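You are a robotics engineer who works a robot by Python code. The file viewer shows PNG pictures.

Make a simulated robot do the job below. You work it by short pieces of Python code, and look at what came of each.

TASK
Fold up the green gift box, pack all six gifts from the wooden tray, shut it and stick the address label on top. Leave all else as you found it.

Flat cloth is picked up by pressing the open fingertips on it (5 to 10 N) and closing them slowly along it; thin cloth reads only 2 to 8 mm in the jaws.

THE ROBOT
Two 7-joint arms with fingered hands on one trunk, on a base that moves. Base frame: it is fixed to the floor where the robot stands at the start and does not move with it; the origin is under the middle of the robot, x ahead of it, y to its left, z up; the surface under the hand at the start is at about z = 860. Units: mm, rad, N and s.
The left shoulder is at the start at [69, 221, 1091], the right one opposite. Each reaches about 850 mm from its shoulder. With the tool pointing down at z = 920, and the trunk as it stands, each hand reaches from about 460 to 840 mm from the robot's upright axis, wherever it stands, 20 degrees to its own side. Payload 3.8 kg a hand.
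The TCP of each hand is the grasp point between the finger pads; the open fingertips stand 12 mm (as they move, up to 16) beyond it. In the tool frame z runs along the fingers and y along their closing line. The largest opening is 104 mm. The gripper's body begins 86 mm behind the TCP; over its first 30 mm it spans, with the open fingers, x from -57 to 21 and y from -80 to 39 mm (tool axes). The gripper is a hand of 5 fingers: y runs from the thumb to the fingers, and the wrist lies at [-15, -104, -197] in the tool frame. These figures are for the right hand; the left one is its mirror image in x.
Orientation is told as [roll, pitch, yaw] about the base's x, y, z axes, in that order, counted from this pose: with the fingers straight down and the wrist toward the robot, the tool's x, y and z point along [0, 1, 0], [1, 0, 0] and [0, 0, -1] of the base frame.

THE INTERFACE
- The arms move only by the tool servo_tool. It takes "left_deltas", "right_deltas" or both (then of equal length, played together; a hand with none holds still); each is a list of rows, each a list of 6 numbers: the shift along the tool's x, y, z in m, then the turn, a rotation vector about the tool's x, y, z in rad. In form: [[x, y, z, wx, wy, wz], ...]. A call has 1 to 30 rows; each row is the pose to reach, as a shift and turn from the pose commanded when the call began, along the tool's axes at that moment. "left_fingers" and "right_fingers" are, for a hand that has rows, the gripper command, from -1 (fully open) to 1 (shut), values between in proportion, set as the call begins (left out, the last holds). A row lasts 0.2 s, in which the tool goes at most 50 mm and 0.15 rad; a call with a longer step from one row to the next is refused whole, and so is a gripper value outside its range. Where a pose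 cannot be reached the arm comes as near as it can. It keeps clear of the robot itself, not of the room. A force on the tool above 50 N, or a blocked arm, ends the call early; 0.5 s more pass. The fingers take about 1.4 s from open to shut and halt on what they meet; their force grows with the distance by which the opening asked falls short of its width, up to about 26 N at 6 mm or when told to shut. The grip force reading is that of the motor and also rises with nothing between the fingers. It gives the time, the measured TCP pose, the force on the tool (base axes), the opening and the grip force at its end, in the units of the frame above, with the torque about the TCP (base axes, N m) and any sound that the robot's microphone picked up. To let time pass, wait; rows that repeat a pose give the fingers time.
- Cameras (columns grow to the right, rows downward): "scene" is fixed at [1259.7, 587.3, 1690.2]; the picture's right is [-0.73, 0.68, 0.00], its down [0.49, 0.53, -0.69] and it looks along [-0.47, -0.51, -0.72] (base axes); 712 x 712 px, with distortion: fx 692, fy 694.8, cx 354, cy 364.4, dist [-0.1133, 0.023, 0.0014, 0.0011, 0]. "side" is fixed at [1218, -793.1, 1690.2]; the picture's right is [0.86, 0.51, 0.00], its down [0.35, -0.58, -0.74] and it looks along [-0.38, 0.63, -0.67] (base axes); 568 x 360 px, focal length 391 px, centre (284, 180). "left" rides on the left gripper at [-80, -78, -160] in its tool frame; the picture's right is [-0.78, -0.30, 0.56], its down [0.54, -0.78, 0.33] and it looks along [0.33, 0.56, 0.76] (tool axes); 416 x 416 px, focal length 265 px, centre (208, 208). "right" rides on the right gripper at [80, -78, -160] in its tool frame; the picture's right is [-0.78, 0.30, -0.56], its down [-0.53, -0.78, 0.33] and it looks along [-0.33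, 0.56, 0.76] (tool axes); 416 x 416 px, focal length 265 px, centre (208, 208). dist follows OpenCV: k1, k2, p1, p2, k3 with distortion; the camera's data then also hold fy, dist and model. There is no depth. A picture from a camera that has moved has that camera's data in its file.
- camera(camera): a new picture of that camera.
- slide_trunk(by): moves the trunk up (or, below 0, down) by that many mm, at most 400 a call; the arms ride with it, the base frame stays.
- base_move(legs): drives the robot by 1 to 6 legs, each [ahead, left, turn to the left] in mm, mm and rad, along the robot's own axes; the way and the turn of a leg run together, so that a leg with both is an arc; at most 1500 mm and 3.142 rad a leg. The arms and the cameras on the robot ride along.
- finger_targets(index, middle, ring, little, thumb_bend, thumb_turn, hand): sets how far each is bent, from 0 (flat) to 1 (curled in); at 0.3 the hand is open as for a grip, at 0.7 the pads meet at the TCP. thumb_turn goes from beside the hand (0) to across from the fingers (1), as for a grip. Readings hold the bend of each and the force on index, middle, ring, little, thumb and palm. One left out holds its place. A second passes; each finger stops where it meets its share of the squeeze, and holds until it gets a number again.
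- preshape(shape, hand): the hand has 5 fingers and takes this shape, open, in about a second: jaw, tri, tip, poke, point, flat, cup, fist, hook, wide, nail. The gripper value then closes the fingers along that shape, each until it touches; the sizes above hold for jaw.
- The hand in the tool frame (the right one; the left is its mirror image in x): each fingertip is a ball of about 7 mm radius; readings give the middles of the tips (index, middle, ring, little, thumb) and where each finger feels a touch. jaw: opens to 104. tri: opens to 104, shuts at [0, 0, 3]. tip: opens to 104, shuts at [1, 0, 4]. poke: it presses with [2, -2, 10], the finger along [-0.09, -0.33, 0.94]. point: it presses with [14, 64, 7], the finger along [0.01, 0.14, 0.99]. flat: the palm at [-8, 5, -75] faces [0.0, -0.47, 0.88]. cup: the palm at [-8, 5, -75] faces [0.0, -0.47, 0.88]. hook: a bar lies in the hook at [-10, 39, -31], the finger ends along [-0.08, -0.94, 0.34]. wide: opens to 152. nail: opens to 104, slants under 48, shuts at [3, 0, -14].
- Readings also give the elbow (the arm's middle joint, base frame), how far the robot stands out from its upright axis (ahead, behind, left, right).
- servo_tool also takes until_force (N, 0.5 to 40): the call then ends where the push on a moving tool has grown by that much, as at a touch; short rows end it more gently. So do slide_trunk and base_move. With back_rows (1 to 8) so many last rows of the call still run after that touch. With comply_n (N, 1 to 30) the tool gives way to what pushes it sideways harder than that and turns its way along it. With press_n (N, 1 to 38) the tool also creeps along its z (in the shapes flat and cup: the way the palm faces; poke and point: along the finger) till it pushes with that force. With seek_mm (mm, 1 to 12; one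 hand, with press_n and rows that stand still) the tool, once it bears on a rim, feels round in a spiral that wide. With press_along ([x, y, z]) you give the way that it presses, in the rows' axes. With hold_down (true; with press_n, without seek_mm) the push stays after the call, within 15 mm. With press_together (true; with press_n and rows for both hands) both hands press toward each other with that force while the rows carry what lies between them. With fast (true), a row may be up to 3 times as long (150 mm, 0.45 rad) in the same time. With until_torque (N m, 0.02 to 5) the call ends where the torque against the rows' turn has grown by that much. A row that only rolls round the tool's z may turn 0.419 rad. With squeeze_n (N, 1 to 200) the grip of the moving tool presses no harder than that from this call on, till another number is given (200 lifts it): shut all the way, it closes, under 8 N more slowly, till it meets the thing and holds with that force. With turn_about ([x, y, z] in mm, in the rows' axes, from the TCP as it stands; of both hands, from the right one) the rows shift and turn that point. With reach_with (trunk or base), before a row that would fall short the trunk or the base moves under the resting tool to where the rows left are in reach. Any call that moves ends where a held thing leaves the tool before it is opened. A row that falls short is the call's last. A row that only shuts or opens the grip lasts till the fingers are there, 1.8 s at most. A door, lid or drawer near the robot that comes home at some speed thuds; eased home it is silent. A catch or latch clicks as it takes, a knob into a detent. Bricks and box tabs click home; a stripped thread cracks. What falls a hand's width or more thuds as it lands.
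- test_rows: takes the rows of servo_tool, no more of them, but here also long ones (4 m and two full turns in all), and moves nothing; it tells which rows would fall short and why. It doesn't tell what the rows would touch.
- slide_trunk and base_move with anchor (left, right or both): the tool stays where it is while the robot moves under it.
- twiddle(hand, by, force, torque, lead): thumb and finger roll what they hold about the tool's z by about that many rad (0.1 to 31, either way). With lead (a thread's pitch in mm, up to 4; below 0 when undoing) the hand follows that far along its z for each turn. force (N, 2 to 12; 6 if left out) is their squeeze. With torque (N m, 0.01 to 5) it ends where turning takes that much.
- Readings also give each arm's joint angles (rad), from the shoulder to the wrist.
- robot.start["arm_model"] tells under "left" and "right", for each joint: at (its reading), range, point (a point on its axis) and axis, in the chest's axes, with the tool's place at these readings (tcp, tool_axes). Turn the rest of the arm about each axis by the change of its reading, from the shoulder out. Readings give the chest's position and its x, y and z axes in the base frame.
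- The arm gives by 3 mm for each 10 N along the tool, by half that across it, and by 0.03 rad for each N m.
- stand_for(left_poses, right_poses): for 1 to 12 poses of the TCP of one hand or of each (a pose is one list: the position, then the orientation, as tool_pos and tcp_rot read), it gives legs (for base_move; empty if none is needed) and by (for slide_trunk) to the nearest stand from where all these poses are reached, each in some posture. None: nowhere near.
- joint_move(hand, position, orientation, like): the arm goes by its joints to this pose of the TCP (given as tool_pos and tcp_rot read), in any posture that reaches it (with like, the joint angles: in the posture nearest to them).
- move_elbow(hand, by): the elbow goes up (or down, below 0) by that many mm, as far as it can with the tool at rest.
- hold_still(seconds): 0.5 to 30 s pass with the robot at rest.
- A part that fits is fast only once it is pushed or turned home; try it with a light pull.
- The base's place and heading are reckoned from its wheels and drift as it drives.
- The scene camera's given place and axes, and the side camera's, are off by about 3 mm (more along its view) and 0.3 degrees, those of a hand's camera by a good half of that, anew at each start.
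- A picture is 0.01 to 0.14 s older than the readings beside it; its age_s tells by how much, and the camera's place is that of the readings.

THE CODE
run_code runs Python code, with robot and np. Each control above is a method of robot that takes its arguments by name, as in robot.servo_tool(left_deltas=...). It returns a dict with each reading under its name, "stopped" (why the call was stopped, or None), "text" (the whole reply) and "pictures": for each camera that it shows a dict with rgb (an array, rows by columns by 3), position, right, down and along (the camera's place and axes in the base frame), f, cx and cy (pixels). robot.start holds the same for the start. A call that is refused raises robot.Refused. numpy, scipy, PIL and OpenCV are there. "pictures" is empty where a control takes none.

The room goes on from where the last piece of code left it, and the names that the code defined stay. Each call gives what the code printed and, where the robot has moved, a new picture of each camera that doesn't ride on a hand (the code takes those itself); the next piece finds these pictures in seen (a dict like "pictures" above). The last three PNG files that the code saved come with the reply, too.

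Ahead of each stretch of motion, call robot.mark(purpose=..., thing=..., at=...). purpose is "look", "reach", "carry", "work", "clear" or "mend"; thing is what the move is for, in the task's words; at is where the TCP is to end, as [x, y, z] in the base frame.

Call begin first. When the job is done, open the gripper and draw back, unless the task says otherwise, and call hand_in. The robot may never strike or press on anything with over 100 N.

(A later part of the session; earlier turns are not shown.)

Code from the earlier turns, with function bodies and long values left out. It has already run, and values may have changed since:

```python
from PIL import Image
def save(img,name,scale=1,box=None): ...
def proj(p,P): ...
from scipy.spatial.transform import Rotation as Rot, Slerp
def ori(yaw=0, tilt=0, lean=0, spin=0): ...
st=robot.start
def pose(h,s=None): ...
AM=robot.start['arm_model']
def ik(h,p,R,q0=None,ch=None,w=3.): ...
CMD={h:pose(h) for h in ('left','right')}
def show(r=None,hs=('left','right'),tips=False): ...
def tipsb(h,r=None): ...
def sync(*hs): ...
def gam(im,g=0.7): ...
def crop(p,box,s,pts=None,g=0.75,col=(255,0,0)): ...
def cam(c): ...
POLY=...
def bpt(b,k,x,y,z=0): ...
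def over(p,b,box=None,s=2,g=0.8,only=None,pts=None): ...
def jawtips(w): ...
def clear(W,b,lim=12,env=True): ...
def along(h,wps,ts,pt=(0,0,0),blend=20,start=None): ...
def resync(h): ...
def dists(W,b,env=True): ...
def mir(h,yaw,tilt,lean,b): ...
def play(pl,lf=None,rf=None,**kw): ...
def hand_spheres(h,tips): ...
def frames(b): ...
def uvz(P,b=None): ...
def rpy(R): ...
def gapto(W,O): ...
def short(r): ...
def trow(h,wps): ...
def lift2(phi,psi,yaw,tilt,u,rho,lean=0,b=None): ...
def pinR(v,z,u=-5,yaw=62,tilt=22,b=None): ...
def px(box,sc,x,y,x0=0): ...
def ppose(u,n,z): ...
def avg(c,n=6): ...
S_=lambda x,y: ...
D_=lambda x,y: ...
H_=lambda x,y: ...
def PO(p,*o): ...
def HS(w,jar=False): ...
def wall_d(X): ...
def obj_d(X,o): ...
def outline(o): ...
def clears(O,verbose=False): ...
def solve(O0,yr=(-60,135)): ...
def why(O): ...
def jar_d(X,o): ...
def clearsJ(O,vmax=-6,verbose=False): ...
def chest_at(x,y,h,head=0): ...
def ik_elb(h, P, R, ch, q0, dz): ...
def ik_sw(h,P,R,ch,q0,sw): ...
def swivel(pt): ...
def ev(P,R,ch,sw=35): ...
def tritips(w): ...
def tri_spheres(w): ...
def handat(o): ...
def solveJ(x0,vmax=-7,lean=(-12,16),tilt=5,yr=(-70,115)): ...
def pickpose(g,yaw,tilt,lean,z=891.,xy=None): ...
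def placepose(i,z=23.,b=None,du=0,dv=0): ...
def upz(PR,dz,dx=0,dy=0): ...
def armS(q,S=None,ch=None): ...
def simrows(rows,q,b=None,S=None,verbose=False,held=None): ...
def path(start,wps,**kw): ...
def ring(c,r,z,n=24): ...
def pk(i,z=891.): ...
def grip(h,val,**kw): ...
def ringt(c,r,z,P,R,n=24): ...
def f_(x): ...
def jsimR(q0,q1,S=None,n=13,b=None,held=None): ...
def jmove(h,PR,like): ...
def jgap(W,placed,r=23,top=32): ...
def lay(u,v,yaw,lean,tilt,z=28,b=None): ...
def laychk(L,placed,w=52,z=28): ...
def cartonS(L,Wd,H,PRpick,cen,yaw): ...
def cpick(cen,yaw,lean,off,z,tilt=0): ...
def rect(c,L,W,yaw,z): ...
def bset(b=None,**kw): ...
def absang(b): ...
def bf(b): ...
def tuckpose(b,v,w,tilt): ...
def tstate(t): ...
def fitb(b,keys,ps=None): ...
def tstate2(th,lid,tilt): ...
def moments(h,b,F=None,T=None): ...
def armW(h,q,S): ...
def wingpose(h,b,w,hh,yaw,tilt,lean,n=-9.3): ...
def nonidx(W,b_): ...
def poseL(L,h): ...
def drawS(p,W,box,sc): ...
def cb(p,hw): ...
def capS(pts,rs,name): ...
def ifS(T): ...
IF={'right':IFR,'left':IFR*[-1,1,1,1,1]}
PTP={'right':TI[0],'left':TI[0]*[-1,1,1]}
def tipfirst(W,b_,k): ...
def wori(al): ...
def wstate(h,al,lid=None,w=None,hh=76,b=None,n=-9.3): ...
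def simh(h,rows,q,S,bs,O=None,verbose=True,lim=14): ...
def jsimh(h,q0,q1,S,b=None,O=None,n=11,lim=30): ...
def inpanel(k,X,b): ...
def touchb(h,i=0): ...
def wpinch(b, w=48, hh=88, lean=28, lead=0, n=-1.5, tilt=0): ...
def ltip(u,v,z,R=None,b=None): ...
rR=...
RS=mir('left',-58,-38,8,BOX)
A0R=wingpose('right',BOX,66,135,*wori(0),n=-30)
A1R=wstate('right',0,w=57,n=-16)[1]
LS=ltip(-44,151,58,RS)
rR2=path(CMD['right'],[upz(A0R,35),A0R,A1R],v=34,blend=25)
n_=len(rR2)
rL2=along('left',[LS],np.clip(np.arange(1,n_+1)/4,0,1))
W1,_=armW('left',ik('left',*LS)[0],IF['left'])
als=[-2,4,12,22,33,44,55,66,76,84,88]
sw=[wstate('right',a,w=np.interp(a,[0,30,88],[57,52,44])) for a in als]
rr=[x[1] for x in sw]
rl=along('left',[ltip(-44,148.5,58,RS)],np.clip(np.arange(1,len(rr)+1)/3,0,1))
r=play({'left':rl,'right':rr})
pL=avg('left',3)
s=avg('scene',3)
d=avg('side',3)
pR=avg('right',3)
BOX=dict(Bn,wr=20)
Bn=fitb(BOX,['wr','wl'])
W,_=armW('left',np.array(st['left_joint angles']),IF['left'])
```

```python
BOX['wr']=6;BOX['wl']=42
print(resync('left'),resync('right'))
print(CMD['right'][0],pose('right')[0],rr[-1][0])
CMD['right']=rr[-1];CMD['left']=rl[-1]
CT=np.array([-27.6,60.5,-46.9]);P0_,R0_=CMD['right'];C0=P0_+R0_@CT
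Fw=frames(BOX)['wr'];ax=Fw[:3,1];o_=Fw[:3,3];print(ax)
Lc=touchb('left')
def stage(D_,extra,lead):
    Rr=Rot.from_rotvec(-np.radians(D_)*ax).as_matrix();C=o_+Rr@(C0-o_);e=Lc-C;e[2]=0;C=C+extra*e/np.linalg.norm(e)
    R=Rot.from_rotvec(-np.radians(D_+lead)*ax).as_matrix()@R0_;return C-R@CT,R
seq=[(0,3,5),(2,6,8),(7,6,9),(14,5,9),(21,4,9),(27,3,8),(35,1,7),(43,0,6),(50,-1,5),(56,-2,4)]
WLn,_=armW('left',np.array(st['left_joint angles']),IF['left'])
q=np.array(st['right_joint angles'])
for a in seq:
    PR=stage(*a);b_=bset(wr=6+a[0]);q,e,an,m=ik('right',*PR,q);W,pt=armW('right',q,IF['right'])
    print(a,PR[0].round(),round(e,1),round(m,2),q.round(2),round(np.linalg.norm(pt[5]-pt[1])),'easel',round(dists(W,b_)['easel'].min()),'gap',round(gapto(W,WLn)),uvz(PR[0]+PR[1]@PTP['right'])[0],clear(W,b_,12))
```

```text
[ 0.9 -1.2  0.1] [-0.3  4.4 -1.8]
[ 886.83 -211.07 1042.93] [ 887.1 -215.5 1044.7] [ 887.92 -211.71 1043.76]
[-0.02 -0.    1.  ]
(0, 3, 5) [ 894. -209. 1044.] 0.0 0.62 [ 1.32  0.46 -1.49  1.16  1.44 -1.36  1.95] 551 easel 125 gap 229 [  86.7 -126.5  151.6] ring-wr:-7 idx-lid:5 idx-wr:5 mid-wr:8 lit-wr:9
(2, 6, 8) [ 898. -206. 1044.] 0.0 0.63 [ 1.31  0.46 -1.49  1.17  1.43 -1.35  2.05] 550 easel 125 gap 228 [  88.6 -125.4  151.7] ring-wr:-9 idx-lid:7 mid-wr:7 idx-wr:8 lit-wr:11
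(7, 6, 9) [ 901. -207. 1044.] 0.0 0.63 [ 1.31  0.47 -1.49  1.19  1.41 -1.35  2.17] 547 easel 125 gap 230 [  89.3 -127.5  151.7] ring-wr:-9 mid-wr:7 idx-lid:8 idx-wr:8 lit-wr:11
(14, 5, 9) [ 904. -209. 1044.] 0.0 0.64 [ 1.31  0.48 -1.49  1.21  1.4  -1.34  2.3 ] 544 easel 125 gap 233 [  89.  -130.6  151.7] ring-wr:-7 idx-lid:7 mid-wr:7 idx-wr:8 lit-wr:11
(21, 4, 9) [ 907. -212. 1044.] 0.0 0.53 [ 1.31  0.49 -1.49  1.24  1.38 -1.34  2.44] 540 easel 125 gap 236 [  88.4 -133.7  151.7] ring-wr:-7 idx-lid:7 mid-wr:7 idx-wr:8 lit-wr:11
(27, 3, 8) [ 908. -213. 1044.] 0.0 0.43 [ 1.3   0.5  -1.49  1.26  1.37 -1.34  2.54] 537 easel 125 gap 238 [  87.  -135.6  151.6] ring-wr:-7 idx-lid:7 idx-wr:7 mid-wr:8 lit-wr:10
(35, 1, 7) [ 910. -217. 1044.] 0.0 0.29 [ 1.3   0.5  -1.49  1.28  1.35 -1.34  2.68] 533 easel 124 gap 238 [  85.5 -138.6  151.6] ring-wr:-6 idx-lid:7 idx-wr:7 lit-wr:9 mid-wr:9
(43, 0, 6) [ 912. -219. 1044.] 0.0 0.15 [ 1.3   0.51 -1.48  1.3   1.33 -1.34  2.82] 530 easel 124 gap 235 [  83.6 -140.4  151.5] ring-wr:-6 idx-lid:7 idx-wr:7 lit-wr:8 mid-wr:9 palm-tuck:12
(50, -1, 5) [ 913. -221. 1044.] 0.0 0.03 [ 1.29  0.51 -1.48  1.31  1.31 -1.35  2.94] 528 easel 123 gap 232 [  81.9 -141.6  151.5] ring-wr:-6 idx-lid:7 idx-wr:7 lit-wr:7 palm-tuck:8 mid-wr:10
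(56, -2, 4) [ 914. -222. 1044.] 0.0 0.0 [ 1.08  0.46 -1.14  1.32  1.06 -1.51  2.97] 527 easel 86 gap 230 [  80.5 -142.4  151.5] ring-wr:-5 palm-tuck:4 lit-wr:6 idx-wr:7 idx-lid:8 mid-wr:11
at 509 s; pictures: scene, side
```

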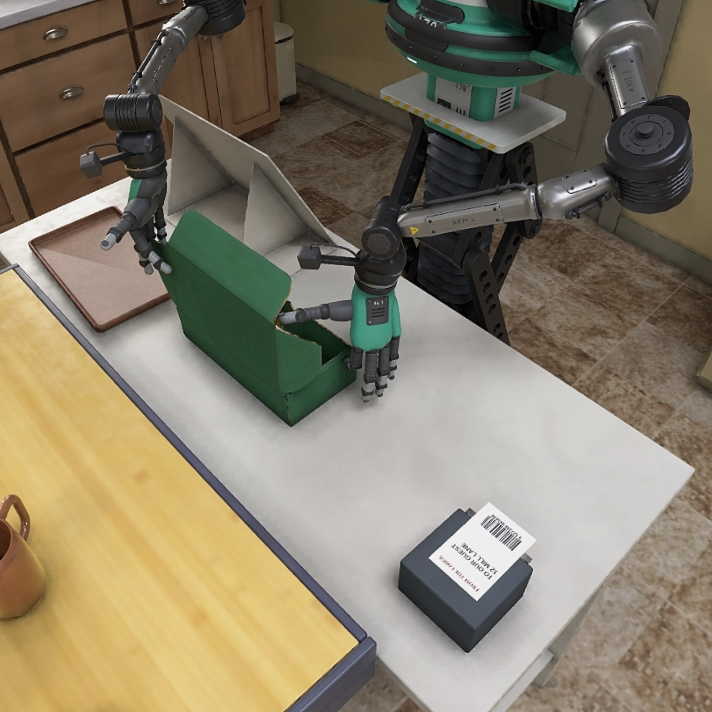

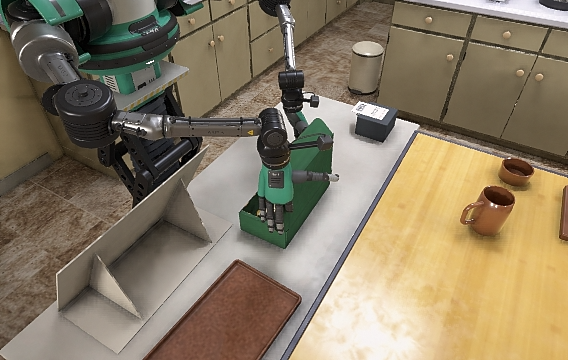

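```python
import inspect
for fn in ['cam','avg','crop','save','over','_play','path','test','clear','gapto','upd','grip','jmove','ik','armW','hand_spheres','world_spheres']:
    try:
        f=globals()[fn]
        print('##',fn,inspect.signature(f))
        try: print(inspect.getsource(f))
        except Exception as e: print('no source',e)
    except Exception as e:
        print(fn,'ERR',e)
print(o_,ax,C0,Lc,CT)
show(tips=True)
```

```text
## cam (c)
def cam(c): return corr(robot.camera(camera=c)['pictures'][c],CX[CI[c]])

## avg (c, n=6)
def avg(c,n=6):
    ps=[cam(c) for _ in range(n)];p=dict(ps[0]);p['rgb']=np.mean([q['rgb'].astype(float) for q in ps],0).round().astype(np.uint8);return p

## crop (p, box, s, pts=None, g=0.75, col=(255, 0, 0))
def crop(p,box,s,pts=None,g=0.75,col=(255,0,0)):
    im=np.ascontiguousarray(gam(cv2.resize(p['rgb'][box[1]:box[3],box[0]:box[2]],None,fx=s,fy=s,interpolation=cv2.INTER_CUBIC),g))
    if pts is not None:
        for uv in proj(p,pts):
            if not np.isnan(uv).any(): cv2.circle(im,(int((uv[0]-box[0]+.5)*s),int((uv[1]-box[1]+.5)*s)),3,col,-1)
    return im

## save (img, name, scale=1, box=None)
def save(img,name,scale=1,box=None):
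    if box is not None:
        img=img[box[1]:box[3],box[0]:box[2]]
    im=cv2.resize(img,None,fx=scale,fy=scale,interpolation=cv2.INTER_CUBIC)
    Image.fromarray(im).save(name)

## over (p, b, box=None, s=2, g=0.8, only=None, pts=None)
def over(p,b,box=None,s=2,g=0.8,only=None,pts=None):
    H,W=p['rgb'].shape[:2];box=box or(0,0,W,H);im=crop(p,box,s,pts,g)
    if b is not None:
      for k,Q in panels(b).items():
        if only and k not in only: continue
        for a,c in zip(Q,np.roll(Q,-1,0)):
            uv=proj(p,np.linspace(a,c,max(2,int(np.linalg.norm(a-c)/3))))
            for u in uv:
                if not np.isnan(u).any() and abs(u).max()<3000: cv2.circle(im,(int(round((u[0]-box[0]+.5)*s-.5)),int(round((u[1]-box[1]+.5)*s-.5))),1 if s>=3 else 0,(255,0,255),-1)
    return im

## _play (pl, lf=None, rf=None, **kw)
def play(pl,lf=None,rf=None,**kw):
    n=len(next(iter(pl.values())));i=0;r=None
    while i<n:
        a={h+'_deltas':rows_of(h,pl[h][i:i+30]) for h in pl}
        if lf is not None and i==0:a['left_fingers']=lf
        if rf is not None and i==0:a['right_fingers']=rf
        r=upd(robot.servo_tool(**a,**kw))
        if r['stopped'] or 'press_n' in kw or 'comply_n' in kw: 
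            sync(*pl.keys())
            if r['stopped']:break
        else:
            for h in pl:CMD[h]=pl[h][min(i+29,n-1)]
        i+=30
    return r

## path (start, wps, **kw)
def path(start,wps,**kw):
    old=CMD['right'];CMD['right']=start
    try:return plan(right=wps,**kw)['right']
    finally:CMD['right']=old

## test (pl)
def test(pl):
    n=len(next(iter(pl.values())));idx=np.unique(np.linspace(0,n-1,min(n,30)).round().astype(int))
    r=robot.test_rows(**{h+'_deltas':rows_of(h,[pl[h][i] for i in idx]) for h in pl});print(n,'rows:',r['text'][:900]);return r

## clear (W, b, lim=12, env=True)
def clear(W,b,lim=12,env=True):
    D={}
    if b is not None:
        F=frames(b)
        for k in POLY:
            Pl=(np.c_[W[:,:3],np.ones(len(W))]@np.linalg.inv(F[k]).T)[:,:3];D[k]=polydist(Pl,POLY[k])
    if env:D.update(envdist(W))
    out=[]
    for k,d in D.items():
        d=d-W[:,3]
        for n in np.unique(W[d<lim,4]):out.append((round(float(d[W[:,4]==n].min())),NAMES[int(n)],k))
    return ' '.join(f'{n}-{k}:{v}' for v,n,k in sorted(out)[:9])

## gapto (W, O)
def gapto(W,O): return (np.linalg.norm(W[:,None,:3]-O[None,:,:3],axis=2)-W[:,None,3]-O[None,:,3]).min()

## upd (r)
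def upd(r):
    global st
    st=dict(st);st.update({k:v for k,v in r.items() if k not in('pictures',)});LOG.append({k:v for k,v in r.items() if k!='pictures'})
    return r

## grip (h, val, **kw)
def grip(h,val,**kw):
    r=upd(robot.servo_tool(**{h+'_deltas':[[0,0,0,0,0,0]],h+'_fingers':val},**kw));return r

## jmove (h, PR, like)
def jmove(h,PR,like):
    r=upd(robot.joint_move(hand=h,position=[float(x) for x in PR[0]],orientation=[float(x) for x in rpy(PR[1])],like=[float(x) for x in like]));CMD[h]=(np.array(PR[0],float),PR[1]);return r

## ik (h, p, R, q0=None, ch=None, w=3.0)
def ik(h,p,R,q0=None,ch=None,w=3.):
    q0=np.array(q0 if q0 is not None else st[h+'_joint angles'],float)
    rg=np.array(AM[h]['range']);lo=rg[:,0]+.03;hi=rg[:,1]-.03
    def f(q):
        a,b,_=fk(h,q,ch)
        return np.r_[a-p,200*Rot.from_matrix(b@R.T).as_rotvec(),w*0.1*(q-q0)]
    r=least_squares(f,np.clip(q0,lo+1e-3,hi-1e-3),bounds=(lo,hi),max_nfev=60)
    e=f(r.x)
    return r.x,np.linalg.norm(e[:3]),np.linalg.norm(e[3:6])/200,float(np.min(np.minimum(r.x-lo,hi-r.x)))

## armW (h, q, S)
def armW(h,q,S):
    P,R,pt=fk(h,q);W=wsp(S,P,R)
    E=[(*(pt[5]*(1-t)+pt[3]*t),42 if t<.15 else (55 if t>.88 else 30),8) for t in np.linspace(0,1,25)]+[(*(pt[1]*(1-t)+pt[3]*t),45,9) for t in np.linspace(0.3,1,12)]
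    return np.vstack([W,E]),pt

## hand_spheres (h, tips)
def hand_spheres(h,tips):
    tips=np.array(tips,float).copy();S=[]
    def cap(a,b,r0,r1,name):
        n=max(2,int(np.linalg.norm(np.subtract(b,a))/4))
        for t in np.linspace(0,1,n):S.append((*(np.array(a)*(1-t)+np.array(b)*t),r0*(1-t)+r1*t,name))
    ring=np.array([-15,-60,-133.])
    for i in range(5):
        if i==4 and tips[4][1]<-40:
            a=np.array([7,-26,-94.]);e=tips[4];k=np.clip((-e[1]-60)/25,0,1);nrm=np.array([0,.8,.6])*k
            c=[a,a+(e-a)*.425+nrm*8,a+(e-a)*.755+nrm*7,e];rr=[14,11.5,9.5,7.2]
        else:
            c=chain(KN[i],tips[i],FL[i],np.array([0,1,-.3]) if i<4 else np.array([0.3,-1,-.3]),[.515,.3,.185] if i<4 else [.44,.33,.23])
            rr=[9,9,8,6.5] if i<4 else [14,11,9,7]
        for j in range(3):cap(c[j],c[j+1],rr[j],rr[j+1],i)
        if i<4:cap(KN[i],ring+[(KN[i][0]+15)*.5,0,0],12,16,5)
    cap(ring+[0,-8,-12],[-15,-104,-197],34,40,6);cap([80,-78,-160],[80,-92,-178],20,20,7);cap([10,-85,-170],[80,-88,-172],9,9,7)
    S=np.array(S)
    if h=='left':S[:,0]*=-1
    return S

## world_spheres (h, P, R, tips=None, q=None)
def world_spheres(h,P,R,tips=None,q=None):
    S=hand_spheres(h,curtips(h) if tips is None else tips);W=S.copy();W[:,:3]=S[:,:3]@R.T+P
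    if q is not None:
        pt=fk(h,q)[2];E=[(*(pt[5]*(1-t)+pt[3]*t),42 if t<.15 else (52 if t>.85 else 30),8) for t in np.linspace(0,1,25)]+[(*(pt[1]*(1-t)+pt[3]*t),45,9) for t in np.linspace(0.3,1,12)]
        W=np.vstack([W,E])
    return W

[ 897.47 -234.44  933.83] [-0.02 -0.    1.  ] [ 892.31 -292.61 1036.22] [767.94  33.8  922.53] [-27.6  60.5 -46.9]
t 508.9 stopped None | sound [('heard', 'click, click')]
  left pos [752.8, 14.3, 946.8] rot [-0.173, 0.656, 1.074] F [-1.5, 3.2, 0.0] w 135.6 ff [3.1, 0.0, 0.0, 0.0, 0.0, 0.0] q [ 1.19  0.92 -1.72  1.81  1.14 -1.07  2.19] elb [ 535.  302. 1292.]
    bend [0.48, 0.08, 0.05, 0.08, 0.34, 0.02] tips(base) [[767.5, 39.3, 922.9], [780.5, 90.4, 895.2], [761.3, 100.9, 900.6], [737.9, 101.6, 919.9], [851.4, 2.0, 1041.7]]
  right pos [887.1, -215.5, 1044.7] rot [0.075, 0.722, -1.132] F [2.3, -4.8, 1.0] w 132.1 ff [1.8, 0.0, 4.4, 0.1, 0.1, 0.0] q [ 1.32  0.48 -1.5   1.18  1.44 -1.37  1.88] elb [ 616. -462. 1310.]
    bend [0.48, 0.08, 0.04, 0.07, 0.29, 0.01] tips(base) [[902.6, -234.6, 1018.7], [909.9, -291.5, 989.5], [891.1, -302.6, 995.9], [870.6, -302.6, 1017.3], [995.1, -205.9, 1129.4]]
at 509 s; pictures: none, as the robot has not moved
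```

```python
s=avg('scene',3);d=avg('side',3)
print(proj(s,[[820,-108,940]]),proj(d,[[820,-108,940]]))
Image.fromarray(over(s,bf(BOX),box=(40,60,440,460),s=2.5)).save('a.png')
Image.fromarray(over(d,bf(BOX),box=(180,40,480,300),s=3.5)).save('b.png')
Image.fromarray(s['rgb']).save('c.png')
```

```text
[[260.87 322.92]] [[288.16 186.99]]
at 509 s; pictures: a.png, b.png, c.png
```

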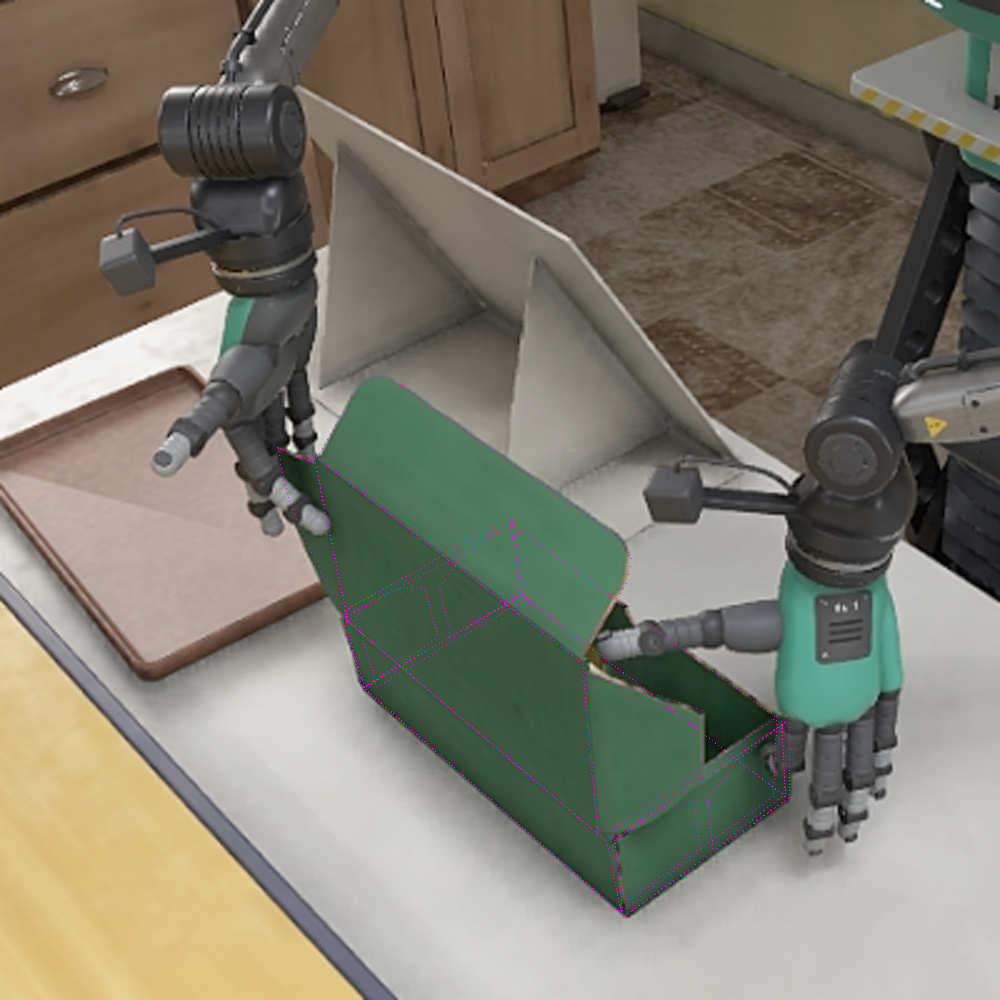

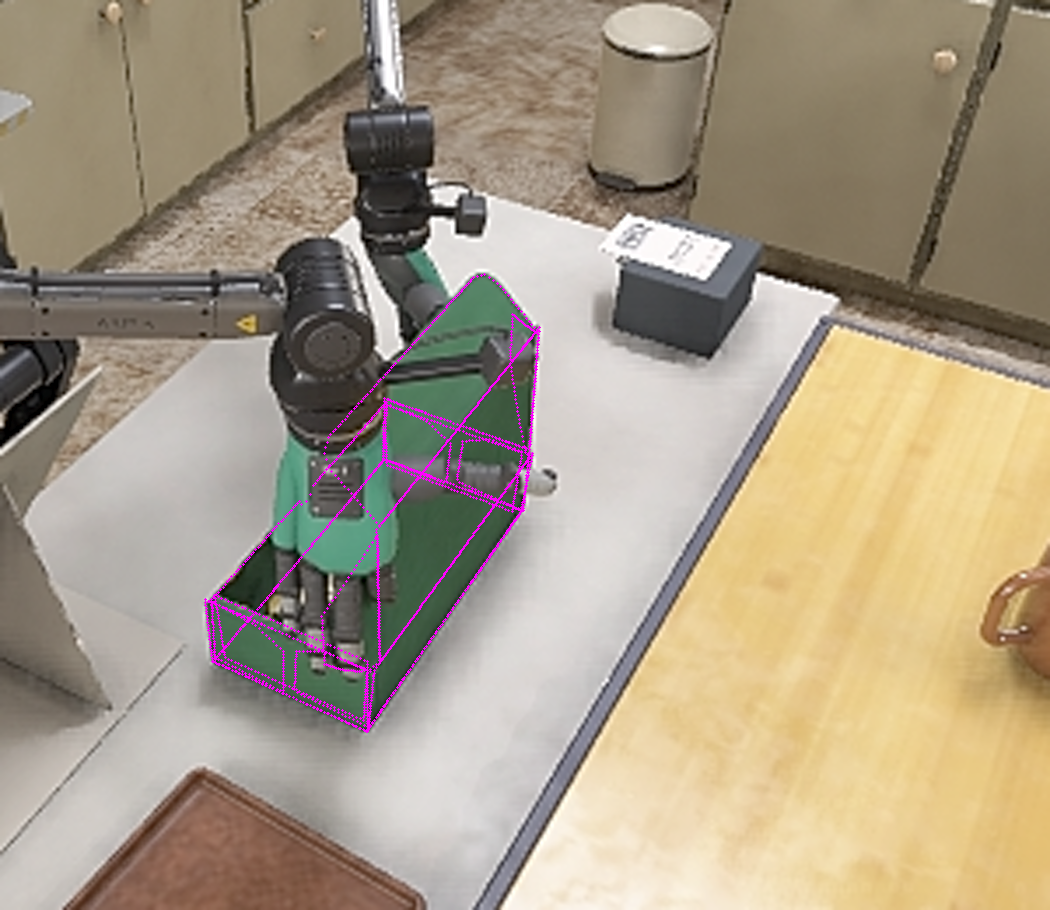

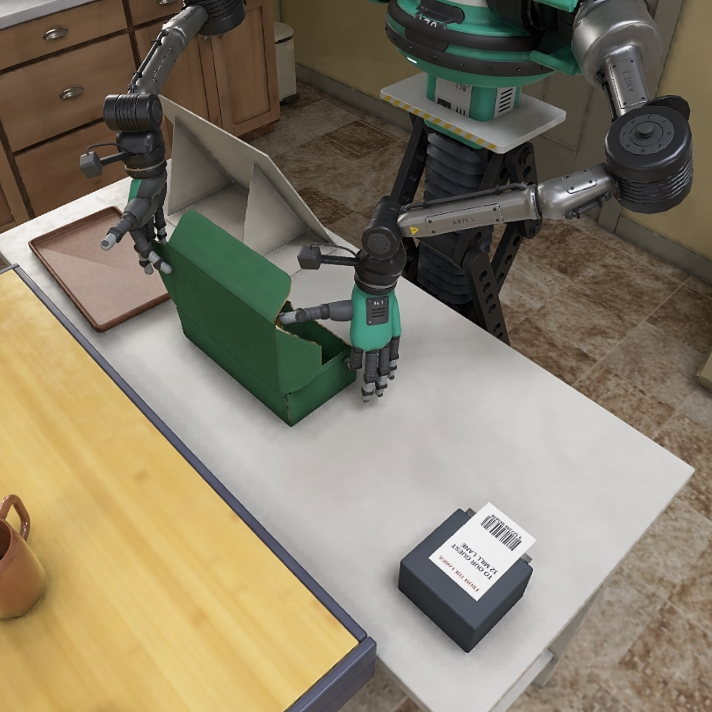

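```python
seq=[(0,3,5),(2,6,8),(7,6,9),(14,5,9),(21,4,9),(27,3,8),(35,1,7),(43,0,6)]
rows=[stage(*x) for x in seq]
print([r_[0].round(1).tolist() for r_ in rows], CMD['right'][0])
robot.mark(purpose='work',thing='green gift box: right lid wing',at=[float(x) for x in rows[5][0]])
r=play({'right':rows[:6]});show(r,tips=True)
print(st['right_touch'])
s=avg('scene',2);d=avg('side',2)
Image.fromarray(over(s,bf(bset(wr=33)),box=(90,130,400,440),s=3)).save('a.png')
Image.fromarray(over(d,bf(bset(wr=33)),box=(200,80,420,280),s=4)).save('b.png')
save(gam(cam('right')['rgb'],.75),'c.png',2)
```

```text
[[893.9, -208.8, 1043.9], [897.9, -206.4, 1044.0], [901.3, -207.3, 1044.1], [904.3, -209.3, 1044.2], [907.1, -211.8, 1044.2], [908.1, -213.4, 1044.2], [910.0, -216.6, 1044.3], [911.6, -218.8, 1044.3]] [ 887.92 -211.71 1043.76]
t 510.8 stopped None | sound []
  left pos [753.2, 14.0, 946.7] rot [-0.177, 0.657, 1.074] F [-1.0, 1.4, 0.2] w 134.9 ff [1.3, 0.0, 0.0, 0.0, 0.0, 0.0] q [ 1.19  0.92 -1.72  1.81  1.15 -1.07  2.19] elb [ 535.  302. 1292.]
    bend [0.48, 0.08, 0.05, 0.08, 0.34, 0.02] tips(base) [[767.6, 38.6, 923.0], [780.8, 90.1, 894.9], [761.6, 100.5, 900.3], [738.1, 101.2, 919.6], [851.6, 2.2, 1041.9]]
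  right pos [908.5, -213.6, 1043.5] rot [0.089, 0.742, -1.731] F [1.6, 0.3, 1.4] w 133.9 ff [0.1, 1.1, 0.0, 0.0, 0.0, 0.1] q [ 1.32  0.5  -1.51  1.26  1.38 -1.33  2.56] elb [ 610. -472. 1308.]
    bend [0.45, 0.08, 0.06, 0.07, 0.29, 0.01] tips(base) [[910.8, -241.6, 1015.7], [884.6, -288.0, 986.6], [862.8, -285.3, 992.7], [845.6, -275.1, 1014.1], [1001.5, -269.0, 1128.5]]
[None, [-18.9, 66.0, -54.2], None, None, None]
at 511 s; pictures: scene, side, a.png, b.png, c.png
```

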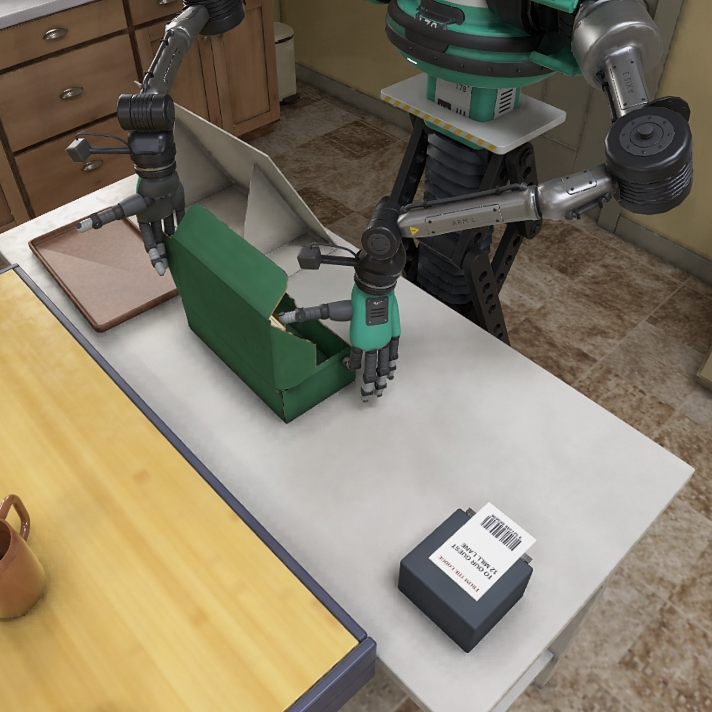

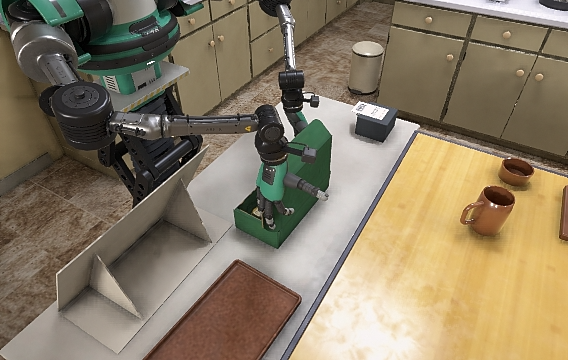

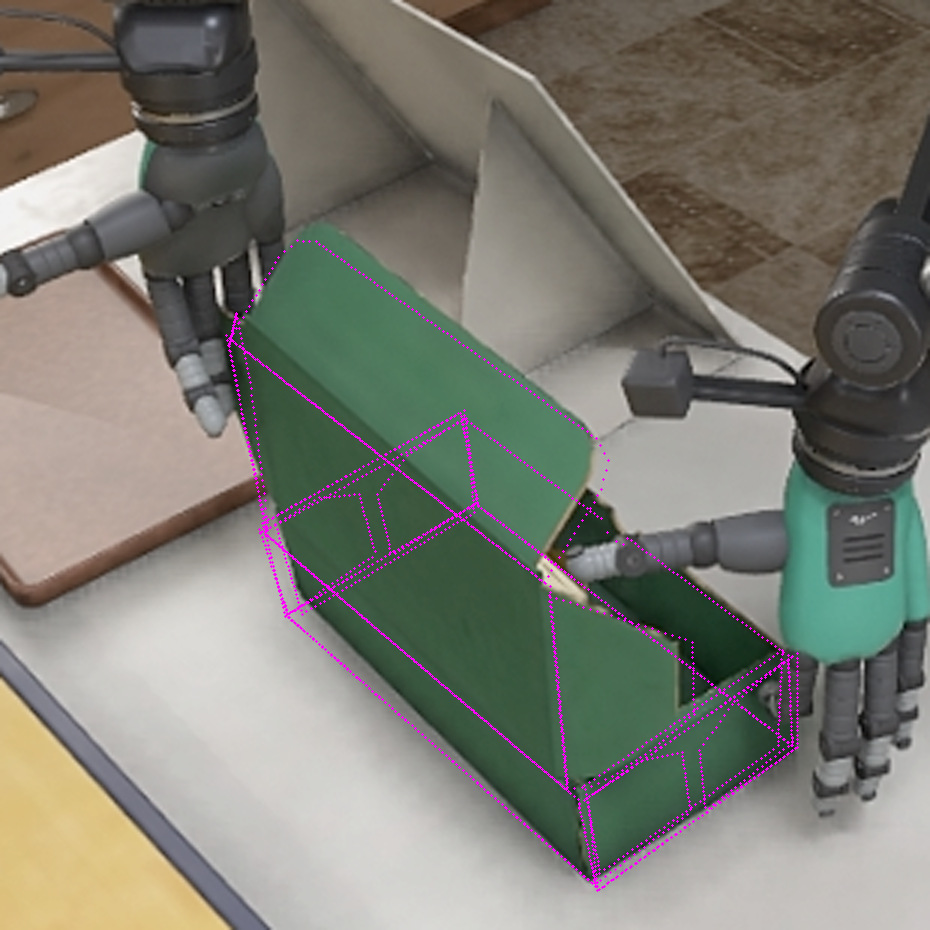

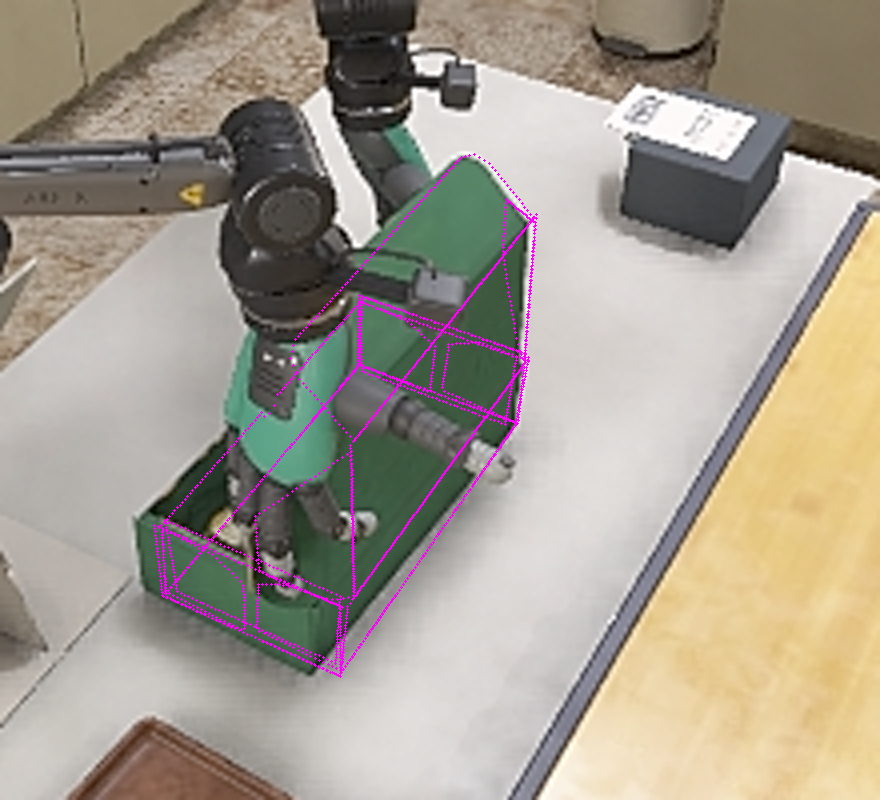

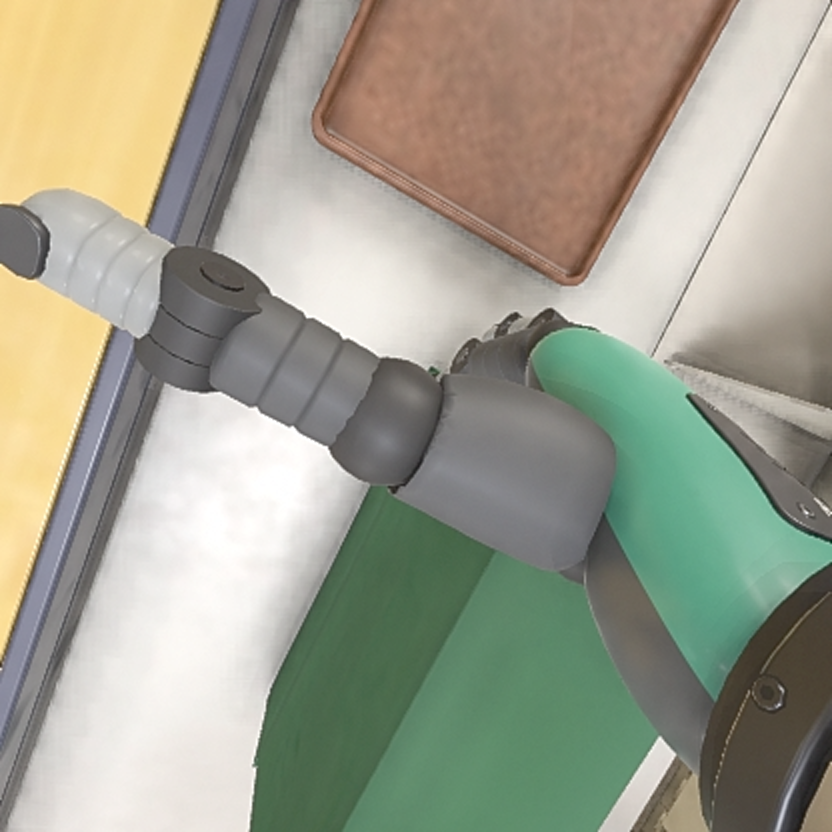

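```python
s=avg('scene',4);d=avg('side',4)
b1=fitb(bset(x=812,yaw=-2.5),['x','y','yaw','lid','tuck']);print({k:round(v,1) for k,v in b1.items()})
Image.fromarray(over(s,bf(bset(b1,wr=10)),box=(110,170,260,340),s=6)).save('a.png')
Image.fromarray(over(d,bf(bset(b1,wr=10)),box=(215,150,335,260),s=8)).save('b.png')
Image.fromarray(crop(d,(215,150,335,260),8)).save('c.png')
```

```text
{'x': 808.7, 'y': -112.7, 'yaw': -2.0, 'lid': 5.0, 'tuck': 47.4} 1290
{'x': 811.7, 'y': -112.5, 'yaw': -2.0, 'z': 863.0, 'pitch': 0, 'f': 92.5, 'b': 86, 'lid': 5.0, 'tuck': 47.4, 'wl': 42, 'wr': 6, 'fl': 89, 'fr': 89, 'bl': 89, 'br': 89, 'ol': 90, 'sl': 88, 'il': 92, 'orr': 90, 'sr': 88, 'ir': 92, 'lift': 0}
at 511 s; pictures: a.png, b.png, c.png
```

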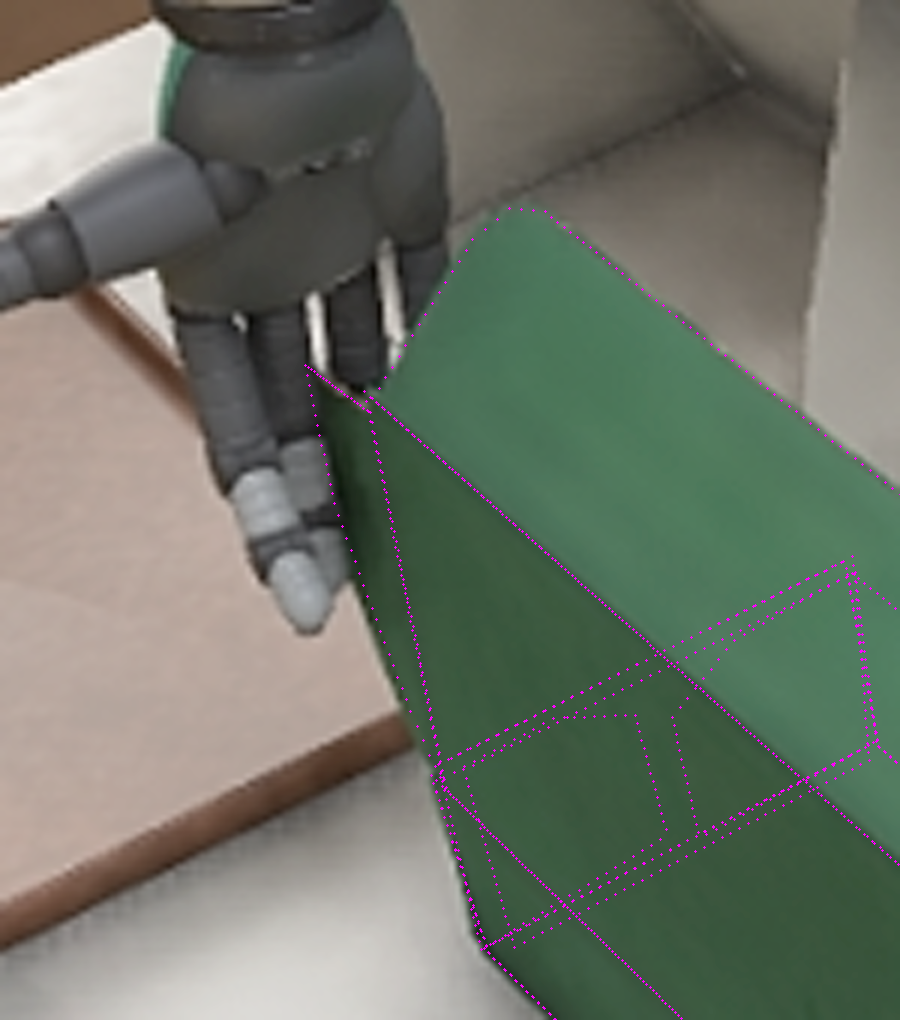

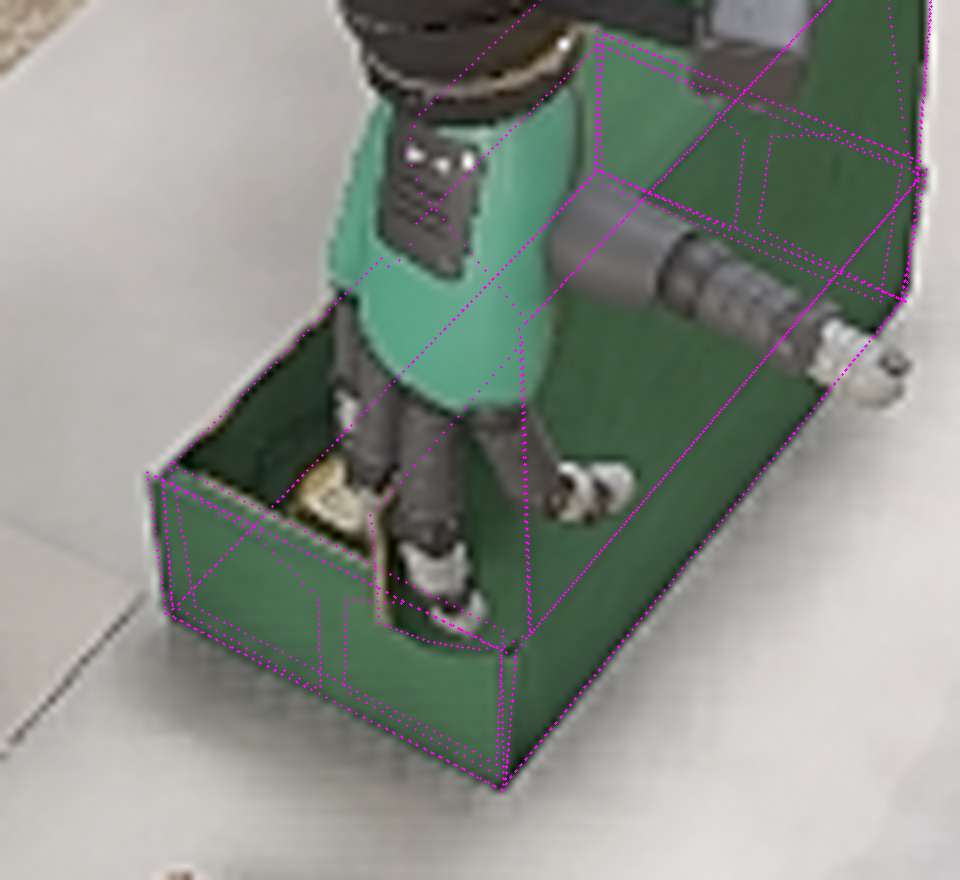

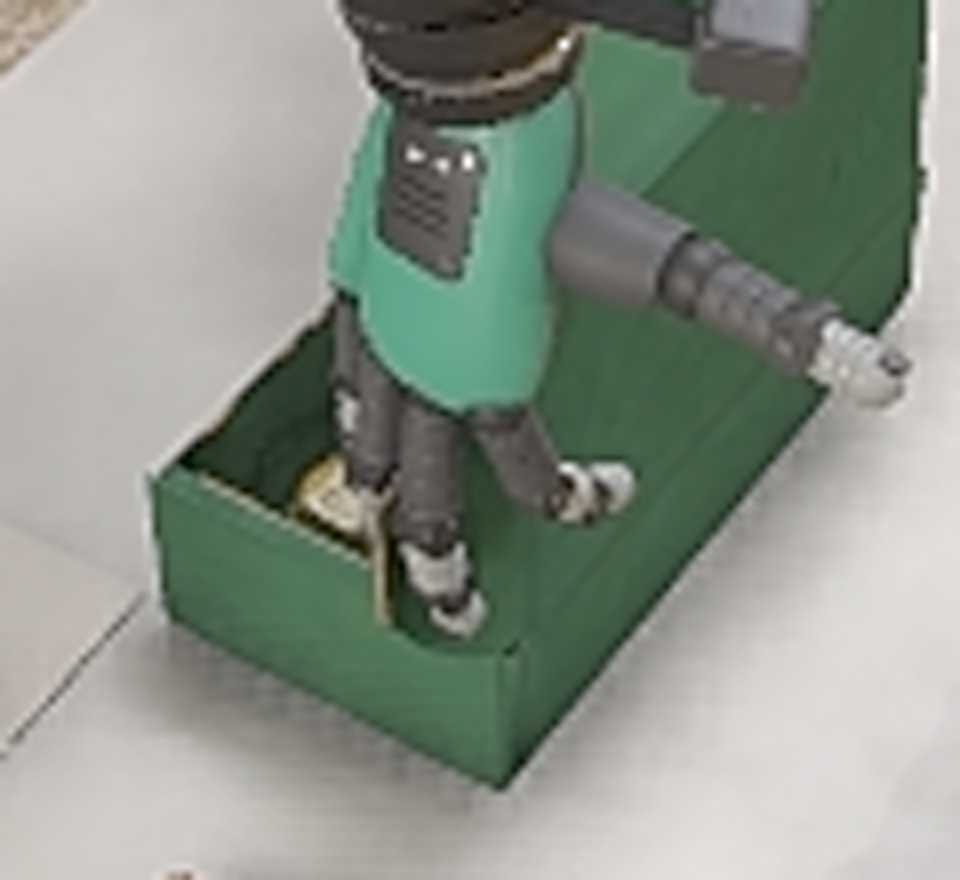

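```python
BOX=bset(b1,wr=10)
print({k:np.array(POLY[k]).round(1).tolist() for k in('wr','tuck','front','lid')})
print(PTP, AM['left']['range'], AM['right']['range'])
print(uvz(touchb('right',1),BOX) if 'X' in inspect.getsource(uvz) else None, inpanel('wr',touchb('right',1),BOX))
print([inpanel('wr',t,BOX).tolist() for t in tipsb('right')])
```

```text
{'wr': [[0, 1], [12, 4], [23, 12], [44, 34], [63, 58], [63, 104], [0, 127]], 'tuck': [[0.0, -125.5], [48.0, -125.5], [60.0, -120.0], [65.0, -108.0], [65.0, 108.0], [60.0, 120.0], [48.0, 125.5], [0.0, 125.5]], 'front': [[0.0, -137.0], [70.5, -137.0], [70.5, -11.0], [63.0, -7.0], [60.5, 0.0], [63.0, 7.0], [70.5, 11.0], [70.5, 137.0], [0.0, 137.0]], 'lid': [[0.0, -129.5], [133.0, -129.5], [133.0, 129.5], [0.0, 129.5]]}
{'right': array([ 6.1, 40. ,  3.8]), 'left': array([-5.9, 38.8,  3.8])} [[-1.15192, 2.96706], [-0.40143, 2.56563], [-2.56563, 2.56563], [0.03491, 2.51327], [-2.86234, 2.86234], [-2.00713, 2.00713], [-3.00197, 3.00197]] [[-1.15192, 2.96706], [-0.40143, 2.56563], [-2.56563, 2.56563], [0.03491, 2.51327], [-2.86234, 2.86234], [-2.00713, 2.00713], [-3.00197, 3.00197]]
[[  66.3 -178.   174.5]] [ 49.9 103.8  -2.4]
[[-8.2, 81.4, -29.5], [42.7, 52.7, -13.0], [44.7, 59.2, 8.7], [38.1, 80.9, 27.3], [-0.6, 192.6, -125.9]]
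at 511 s; pictures: none, as the robot has not moved
```

```python
b=BOX
RLg=ori(b['yaw']+3,5,0)
Pg=bpt(b,'front',55,-42,-1);print('Pg',Pg,uvz(Pg))
L0=CMD['left'];print(L0[0],pose('left')[0])
qL=np.array(st['left_joint angles']);qR=np.array(st['right_joint angles'])
wpL=[(L0[0]+[-6,12,25],L0[1]),(L0[0]+[-14,5,62],mir('left',-45,-28,6,b)),(Pg+[-4,15,72],mir('left',-12,-3,0,b)),(Pg+[0,0,45],RLg)]
rl=path(L0,wpL,v=22,w=.1,blend=25)
print(len(rl))
SJ=hand_spheres('left',jawtips(40))
print('IF');q=simh('left',rl,qL,IF['left'],b)
print('jaw');q=simh('left',rl,qL,SJ,b)
print('down');qLg=simh('left',[(Pg+[0,0,z],RLg) for z in(30,15,0)],q,SJ,b)
SJ0=hand_spheres('left',jawtips(2));OL=armW('left',qLg,SJ0)[0]
# right
R0c=CMD['right']
def wori2(al): return (np.interp(al,[10,45,93],[-72,-74,-82]),np.interp(al,[10,93],[-42,-43]),np.interp(al,[10,93],[5,3]))
def wst2(al,w,hh=78,n=-9.3,b=None,h='right'):
    b_=dict(b or BOX);b_['wr' if h=='right' else 'wl']=al;return b_,wingpose(h,b_,w,hh,*wori2(al),n=n)
print(np.degrees(rpy(R0c[1])),np.degrees(rpy(wst2(10,54)[1][1])))
q=qR
for al in(10,20,35,50,65,80,95):
    b_,PR=wst2(al,52);print(al,end='');q=simh('right',[PR],q,IF['right'],b_,OL)
```

```text
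Pg [745.11 -68.15 917.99] [[-68.1  42.   55. ]]
[754.12  13.12 946.8 ] [753.2  14.  946.7]
17
IF
   [752.  17. 955.] e 0.0 m 0.65 [ 1.2   0.94 -1.71  1.84  1.16 -1.09  2.19] rch 424 easel 276  idx-ol:3 idx-fl:5 idx-sl:6 idx-il:12
   [748.  23. 971.] e 0.0 m 0.60 [ 1.23  0.98 -1.71  1.88  1.17 -1.12  2.16] rch 414 easel 280  idx-ol:12 idx-sl:13
   [746.  23. 982.] e 0.0 m 0.57 [ 1.26  0.98 -1.71  1.91  1.16 -1.16  2.09] rch 407 easel 276  
   [744.  22. 990.] e 0.0 m 0.55 [ 1.28  0.97 -1.72  1.93  1.15 -1.19  2.03] rch 403 easel 263  thumb-tuck:13
   [742.  20. 998.] e 0.0 m 0.54 [ 1.31  0.96 -1.72  1.95  1.14 -1.22  1.97] rch 399 easel 251  thumb-tuck:11
   [ 741.   18. 1005.] e 0.0 m 0.52 [ 1.33  0.95 -1.73  1.97  1.12 -1.24  1.91] rch 394 easel 238  thumb-tuck:13
   [ 740.   12. 1007.] e 0.0 m 0.50 [ 1.35  0.93 -1.74  1.99  1.07 -1.26  1.88] rch 389 easel 220  
   [ 740.    2. 1005.] e 0.0 m 0.48 [ 1.35  0.89 -1.76  2.    1.   -1.27  1.88] rch 385 easel 197  
   [ 740.   -7. 1002.] e 0.0 m 0.46 [ 1.35  0.86 -1.79  2.02  0.92 -1.28  1.87] rch 381 easel 175  
   [ 741.  -17. 1000.] e 0.0 m 0.45 [ 1.36  0.82 -1.81  2.03  0.85 -1.29  1.86] rch 378 easel 154  
   [741. -26. 997.] e 0.0 m 0.44 [ 1.36  0.78 -1.83  2.04  0.78 -1.31  1.86] rch 376 easel 133  
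   [741. -36. 995.] e 0.0 m 0.44 [ 1.36  0.74 -1.86  2.05  0.7  -1.32  1.84] rch 374 easel 113  
   [741. -45. 992.] e 0.0 m 0.43 [ 1.36  0.71 -1.89  2.05  0.63 -1.33  1.83] rch 373 easel 95  
   [742. -54. 986.] e 0.0 m 0.43 [ 1.35  0.67 -1.92  2.05  0.55 -1.33  1.82] rch 373 easel 81  
   [743. -61. 975.] e 0.0 m 0.44 [ 1.33  0.65 -1.96  2.05  0.43 -1.3   1.83] rch 375 easel 74  
   [745. -66. 967.] e 0.0 m 0.45 [ 1.32  0.64 -1.99  2.04  0.35 -1.28  1.84] rch 377 easel 73  
   [745. -68. 963.] e 0.0 m 0.45 [ 1.31  0.64 -2.    2.03  0.31 -1.27  1.84] rch 378 easel 73  
jaw
   [752.  17. 955.] e 0.0 m 0.65 [ 1.2   0.94 -1.71  1.84  1.16 -1.09  2.19] rch 424 easel 262  idx-ol:-4 idx-sl:-4 mid-ol:-1 idx-fl:1 mid-fl:2 mid-sl:2 idx-il:3 mid-front:4 mid-il:9
   [748.  23. 971.] e 0.0 m 0.60 [ 1.23  0.98 -1.71  1.88  1.17 -1.12  2.16] rch 414 easel 262  idx-sl:12 idx-ol:13 mid-ol:13 mid-sl:13
   [746.  23. 982.] e 0.0 m 0.57 [ 1.26  0.98 -1.71  1.91  1.16 -1.16  2.09] rch 407 easel 258  
   [744.  22. 990.] e 0.0 m 0.55 [ 1.28  0.97 -1.72  1.93  1.15 -1.19  2.03] rch 403 easel 254  
   [742.  20. 998.] e 0.0 m 0.54 [ 1.31  0.96 -1.72  1.95  1.14 -1.22  1.97] rch 399 easel 250  
   [ 741.   18. 1005.] e 0.0 m 0.52 [ 1.33  0.95 -1.73  1.97  1.12 -1.24  1.91] rch 394 easel 238  
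   [ 740.   12. 1007.] e 0.0 m 0.50 [ 1.35  0.93 -1.74  1.99  1.07 -1.26  1.88] rch 389 easel 220  
   [ 740.    2. 1005.] e 0.0 m 0.48 [ 1.35  0.89 -1.76  2.    1.   -1.27  1.88] rch 385 easel 197  
   [ 740.   -7. 1002.] e 0.0 m 0.46 [ 1.35  0.86 -1.79  2.02  0.92 -1.28  1.87] rch 381 easel 175  
   [ 741.  -17. 1000.] e 0.0 m 0.45 [ 1.36  0.82 -1.81  2.03  0.85 -1.29  1.86] rch 378 easel 154  
   [741. -26. 997.] e 0.0 m 0.44 [ 1.36  0.78 -1.83  2.04  0.78 -1.31  1.86] rch 376 easel 133  
   [741. -36. 995.] e 0.0 m 0.44 [ 1.36  0.74 -1.86  2.05  0.7  -1.32  1.84] rch 374 easel 113  
   [741. -45. 992.] e 0.0 m 0.43 [ 1.36  0.71 -1.89  2.05  0.63 -1.33  1.83] rch 373 easel 95  
   [742. -54. 986.] e 0.0 m 0.43 [ 1.35  0.67 -1.92  2.05  0.55 -1.33  1.82] rch 373 easel 81  
   [743. -61. 975.] e 0.0 m 0.44 [ 1.33  0.65 -1.96  2.05  0.43 -1.3   1.83] rch 375 easel 74  
   [745. -66. 967.] e 0.0 m 0.45 [ 1.32  0.64 -1.99  2.04  0.35 -1.28  1.84] rch 377 easel 73  
   [745. -68. 963.] e 0.0 m 0.45 [ 1.31  0.64 -2.    2.03  0.31 -1.27  1.84] rch 378 easel 73  
down
   [745. -68. 948.] e 0.0 m 0.49 [ 1.28  0.62 -2.02  1.99  0.28 -1.25  1.86] rch 387 easel 72  
   [745. -68. 933.] e 0.0 m 0.51 [ 1.26  0.6  -2.03  1.96  0.25 -1.23  1.88] rch 396 easel 71  
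   [745. -68. 918.] e 0.0 m 0.50 [ 1.23  0.59 -2.04  1.92  0.22 -1.21  1.89] rch 406 easel 71  
[  4.88  42.84 -99.  ] [  6.71  41.8  -69.51]
10   [ 863. -273. 1041.] e 0.0 m 0.67 [ 1.3   0.72 -1.51  1.43  1.43 -1.31  1.99] rch 508 easel 130 gap 222 idx-wr:0
20   [ 854. -271. 1041.] e 0.0 m 0.66 [ 1.3   0.74 -1.51  1.47  1.42 -1.31  2.03] rch 500 easel 128 gap 217 idx-wr:0
35   [ 842. -267. 1041.] e 0.0 m 0.66 [ 1.29  0.76 -1.51  1.53  1.42 -1.31  2.08] rch 489 easel 115 gap 208 idx-wr:0
50   [ 831. -258. 1041.] e 0.0 m 0.66 [ 1.29  0.77 -1.52  1.58  1.41 -1.32  2.15] rch 479 easel 104 gap 196 idx-wr:0
65   [ 823. -247. 1041.] e 0.0 m 0.66 [ 1.29  0.77 -1.52  1.62  1.4  -1.32  2.24] rch 471 easel 94 gap 180 idx-wr:0
80   [ 819. -235. 1041.] e 0.0 m 0.65 [ 1.28  0.75 -1.52  1.64  1.39 -1.33  2.32] rch 467 easel 88 gap 165 idx-wr:0
95   [ 817. -221. 1041.] e 0.0 m 0.58 [ 1.28  0.72 -1.52  1.64  1.38 -1.33  2.39] rch 467 easel 85 gap 151 idx-wr:0
at 511 s; pictures: none, as the robot has not moved
```

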